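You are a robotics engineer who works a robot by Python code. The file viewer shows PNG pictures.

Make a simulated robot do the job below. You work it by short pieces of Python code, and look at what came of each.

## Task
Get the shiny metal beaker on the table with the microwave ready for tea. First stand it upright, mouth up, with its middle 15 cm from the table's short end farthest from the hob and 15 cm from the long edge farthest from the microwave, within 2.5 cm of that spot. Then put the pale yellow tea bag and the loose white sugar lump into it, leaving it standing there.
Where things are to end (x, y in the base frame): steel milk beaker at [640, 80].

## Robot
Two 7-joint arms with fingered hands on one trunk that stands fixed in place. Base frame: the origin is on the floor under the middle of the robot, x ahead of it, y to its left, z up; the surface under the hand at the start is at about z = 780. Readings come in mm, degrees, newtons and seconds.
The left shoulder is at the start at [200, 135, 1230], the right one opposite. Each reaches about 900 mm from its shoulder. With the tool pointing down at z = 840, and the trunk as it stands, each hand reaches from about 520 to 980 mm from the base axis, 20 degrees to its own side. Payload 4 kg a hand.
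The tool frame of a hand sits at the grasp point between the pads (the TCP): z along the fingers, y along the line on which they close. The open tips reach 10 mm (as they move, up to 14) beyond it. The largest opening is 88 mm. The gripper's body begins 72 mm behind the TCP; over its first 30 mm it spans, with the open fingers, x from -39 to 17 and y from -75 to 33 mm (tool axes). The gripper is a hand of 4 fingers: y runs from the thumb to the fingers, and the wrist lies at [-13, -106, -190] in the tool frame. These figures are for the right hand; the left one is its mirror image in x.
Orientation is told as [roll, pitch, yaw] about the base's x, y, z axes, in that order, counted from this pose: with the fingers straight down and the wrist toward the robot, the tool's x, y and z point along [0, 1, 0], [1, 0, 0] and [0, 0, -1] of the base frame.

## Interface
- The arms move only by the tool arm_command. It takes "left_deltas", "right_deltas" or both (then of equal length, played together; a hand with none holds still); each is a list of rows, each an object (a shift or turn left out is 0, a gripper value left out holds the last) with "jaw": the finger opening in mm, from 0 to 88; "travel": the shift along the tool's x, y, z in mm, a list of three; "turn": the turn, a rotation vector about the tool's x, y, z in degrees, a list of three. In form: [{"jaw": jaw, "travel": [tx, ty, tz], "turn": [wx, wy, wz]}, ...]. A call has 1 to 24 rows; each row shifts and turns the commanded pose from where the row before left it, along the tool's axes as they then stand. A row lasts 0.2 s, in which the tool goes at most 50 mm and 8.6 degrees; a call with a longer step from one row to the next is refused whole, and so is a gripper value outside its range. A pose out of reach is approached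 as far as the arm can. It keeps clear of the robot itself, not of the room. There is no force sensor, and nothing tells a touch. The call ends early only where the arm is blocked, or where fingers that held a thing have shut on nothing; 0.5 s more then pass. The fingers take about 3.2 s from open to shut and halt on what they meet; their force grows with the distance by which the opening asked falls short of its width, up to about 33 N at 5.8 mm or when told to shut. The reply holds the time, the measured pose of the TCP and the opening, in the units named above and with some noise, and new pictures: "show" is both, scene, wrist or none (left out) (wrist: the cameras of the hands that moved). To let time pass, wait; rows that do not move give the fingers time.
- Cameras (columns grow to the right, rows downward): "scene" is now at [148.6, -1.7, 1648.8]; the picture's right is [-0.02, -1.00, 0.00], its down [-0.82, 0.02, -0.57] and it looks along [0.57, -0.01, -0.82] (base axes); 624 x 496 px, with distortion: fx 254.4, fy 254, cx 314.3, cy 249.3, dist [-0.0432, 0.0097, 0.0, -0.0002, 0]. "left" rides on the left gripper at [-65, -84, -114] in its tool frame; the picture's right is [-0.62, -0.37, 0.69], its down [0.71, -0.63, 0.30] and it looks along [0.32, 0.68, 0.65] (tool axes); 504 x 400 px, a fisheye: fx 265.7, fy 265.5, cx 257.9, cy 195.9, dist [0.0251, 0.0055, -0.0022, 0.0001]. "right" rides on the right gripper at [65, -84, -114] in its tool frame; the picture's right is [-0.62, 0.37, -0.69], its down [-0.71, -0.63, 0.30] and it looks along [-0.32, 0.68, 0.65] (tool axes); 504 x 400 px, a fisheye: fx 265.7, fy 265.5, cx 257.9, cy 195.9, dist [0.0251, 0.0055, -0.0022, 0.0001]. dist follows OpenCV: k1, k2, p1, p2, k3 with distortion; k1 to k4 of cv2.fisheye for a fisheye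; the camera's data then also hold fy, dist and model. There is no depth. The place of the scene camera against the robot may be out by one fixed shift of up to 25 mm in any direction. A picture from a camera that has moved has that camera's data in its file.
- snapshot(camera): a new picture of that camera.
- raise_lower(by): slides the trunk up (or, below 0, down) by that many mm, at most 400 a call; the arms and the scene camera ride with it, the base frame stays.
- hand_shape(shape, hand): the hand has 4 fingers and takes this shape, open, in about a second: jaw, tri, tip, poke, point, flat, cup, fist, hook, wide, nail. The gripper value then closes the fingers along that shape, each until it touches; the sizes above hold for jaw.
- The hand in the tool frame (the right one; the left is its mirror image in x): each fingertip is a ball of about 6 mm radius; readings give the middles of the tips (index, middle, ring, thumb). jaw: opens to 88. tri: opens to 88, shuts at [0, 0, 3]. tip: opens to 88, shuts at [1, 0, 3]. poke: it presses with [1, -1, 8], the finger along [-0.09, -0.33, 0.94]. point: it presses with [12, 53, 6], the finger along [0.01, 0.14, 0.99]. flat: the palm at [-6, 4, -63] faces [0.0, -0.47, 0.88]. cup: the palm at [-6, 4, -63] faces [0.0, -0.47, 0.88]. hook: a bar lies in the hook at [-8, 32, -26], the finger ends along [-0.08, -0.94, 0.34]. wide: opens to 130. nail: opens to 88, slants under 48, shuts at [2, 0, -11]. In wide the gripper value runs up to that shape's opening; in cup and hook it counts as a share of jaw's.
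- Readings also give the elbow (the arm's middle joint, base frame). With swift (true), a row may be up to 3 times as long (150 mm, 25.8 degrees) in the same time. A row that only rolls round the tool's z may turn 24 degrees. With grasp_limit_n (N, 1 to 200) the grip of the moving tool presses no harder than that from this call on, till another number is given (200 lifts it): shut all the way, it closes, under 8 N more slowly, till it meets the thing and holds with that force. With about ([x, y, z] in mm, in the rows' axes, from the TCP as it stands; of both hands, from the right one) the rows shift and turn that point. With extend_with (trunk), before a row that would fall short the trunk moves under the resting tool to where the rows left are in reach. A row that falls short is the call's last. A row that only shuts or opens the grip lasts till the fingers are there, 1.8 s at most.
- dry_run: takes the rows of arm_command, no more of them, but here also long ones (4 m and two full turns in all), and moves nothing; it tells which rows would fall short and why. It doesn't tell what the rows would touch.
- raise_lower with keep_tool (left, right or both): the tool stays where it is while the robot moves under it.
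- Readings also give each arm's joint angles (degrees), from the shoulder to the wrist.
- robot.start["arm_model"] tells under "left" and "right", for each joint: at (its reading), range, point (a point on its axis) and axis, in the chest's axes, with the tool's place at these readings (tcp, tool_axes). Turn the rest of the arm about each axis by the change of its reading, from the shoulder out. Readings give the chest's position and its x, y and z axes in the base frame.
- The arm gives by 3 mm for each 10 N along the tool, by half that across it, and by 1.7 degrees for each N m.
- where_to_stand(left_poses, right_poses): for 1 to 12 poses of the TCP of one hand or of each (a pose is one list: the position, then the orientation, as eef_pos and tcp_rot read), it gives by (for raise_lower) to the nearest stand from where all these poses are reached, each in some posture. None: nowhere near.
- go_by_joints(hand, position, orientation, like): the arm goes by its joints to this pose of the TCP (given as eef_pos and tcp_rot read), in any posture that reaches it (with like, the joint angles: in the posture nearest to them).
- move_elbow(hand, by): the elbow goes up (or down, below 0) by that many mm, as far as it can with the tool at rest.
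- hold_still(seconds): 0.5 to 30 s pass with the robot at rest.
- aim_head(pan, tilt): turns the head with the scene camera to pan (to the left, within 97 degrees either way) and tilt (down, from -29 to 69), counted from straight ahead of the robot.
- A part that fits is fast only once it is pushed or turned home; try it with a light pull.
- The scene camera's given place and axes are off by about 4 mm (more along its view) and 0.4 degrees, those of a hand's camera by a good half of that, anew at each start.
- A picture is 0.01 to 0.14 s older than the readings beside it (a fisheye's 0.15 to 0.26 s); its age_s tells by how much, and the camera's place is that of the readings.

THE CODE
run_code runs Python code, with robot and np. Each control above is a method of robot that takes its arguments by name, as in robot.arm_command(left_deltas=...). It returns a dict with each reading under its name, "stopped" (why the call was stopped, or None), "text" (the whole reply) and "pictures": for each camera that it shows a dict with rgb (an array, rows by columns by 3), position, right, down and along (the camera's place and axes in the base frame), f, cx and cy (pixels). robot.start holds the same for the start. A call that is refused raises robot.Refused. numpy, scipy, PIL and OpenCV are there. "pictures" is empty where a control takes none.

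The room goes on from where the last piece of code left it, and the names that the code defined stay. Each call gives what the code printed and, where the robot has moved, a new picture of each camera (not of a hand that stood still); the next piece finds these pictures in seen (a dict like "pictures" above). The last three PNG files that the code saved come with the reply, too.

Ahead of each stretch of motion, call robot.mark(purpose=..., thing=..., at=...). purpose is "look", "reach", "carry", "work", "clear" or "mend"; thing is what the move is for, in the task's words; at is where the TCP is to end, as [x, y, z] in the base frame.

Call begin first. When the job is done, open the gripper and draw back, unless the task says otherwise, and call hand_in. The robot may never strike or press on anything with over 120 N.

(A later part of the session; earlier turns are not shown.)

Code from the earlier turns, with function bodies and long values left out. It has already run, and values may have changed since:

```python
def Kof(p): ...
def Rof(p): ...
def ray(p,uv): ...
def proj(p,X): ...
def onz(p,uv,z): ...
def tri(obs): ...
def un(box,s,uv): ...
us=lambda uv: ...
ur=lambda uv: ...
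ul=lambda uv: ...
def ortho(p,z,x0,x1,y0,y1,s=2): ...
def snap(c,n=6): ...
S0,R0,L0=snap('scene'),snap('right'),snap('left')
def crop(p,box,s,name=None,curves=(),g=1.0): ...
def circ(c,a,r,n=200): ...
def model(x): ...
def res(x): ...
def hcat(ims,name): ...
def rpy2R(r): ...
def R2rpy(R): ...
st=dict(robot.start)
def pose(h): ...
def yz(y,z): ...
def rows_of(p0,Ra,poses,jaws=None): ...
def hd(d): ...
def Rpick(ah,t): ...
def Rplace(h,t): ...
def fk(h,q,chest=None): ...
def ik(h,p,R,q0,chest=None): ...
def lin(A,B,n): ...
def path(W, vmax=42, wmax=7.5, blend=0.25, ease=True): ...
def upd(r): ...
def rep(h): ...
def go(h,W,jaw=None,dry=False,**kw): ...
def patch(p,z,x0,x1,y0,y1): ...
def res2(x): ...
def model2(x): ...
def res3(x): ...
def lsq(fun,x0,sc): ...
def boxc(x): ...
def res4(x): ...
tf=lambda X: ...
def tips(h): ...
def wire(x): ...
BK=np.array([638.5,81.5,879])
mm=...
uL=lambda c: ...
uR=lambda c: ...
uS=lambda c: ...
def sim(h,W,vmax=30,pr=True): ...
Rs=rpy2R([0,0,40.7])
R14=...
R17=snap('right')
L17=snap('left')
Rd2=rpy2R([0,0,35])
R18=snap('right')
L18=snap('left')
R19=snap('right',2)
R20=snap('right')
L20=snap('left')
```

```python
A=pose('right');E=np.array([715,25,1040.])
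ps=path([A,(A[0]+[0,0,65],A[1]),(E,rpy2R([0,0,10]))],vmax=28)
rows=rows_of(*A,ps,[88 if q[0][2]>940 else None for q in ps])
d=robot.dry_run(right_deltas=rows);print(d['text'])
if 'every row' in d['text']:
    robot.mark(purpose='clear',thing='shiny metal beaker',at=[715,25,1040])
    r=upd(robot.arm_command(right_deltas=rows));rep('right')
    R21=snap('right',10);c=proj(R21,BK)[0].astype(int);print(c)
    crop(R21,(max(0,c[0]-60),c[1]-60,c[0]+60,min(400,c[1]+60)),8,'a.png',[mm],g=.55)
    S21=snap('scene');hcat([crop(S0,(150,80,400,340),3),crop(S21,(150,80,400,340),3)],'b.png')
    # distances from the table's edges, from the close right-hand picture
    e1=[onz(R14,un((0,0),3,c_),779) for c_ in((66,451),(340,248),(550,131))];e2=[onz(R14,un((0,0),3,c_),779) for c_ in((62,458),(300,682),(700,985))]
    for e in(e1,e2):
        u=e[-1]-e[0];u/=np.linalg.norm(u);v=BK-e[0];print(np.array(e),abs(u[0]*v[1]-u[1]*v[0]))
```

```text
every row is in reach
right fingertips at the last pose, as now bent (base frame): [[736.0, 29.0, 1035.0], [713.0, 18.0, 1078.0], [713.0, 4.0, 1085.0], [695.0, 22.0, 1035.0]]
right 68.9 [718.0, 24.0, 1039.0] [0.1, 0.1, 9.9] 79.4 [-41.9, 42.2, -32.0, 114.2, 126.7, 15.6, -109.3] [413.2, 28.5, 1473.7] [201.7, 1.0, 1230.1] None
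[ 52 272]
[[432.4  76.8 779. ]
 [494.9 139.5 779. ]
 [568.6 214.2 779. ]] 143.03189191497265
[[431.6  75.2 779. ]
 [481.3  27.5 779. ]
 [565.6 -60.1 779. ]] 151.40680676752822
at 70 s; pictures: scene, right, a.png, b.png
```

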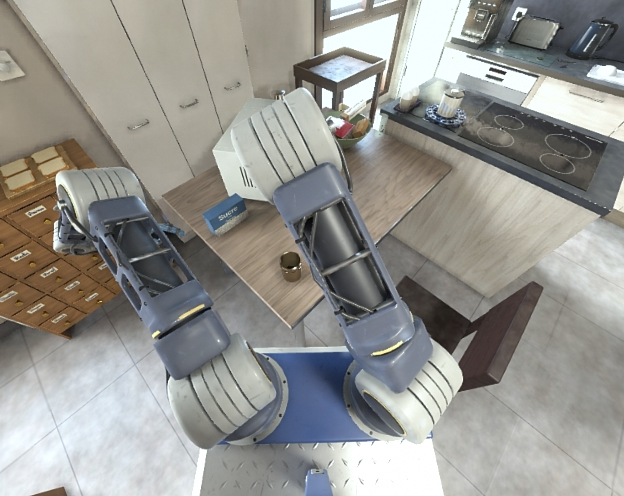

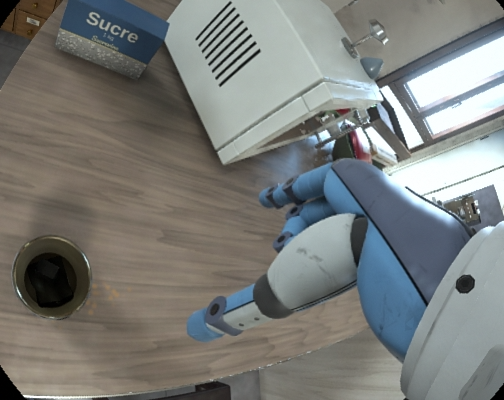

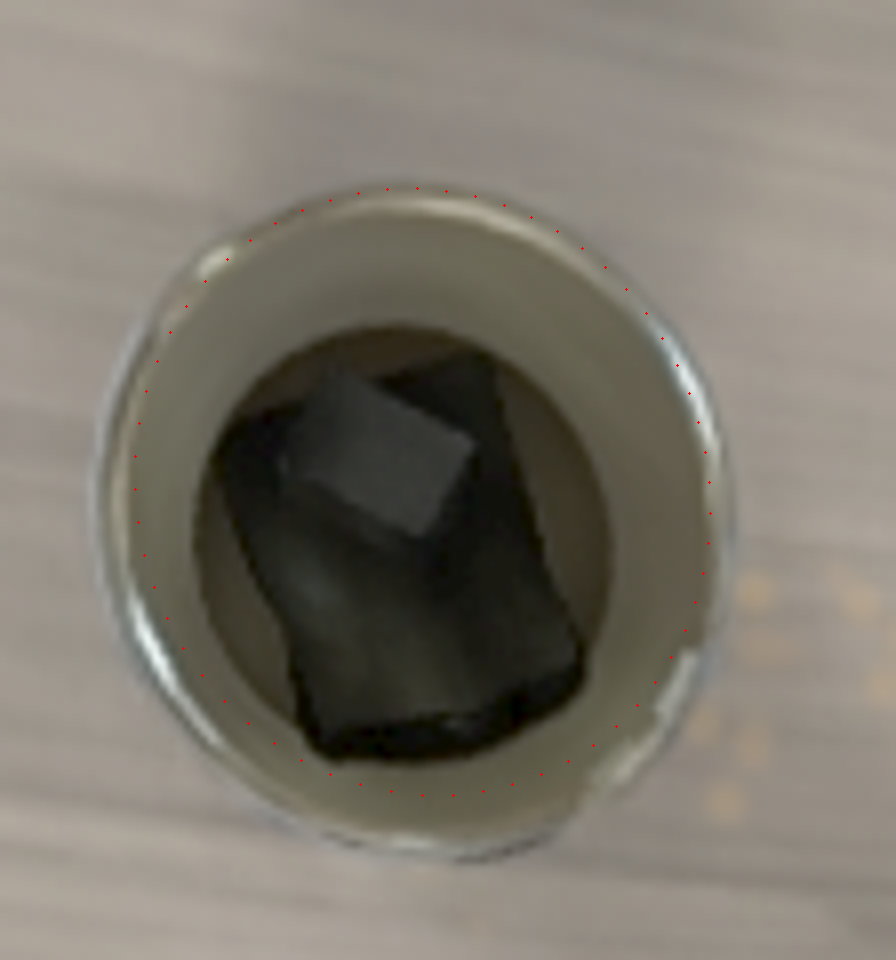

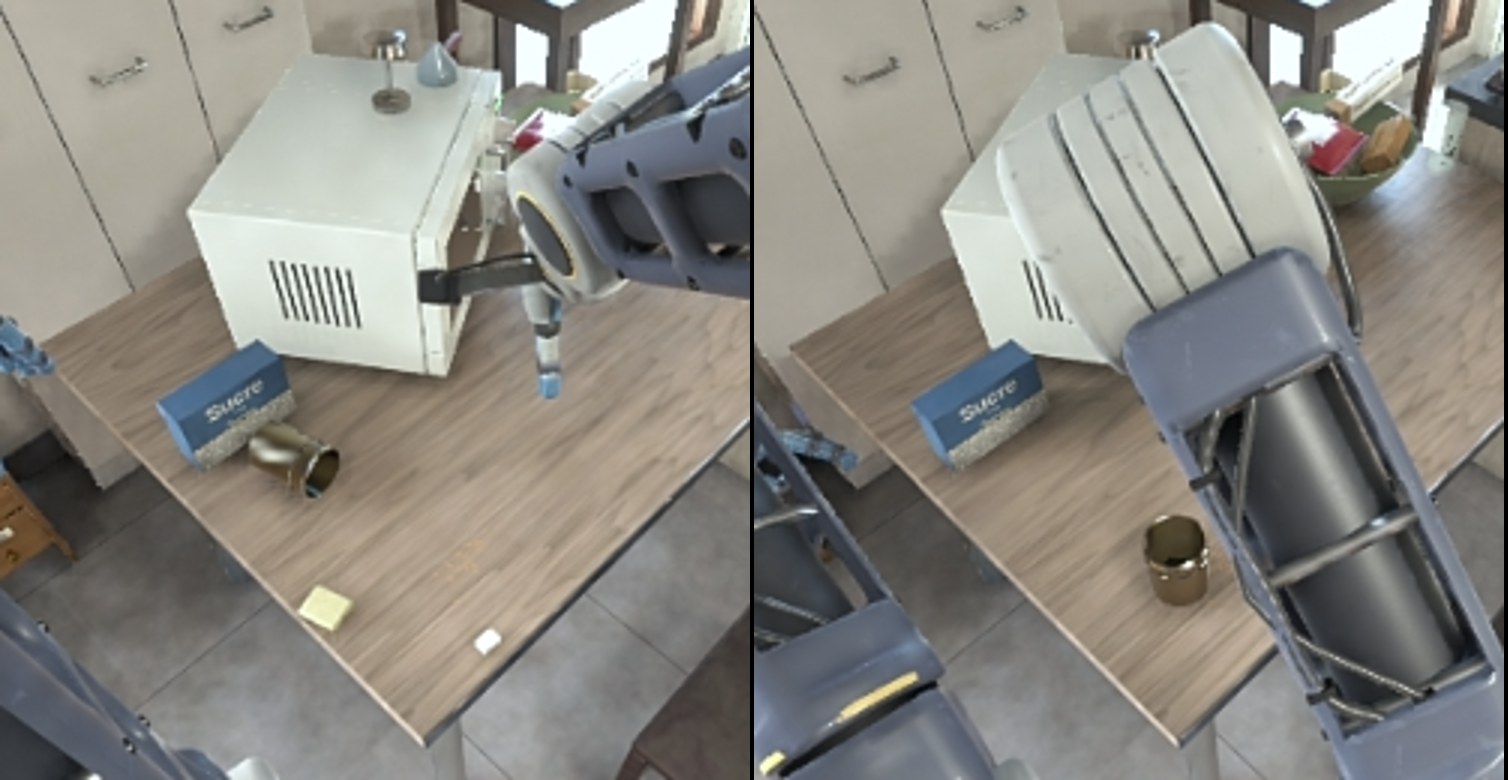

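Request:
hand_in()

```text
Handed in.
```

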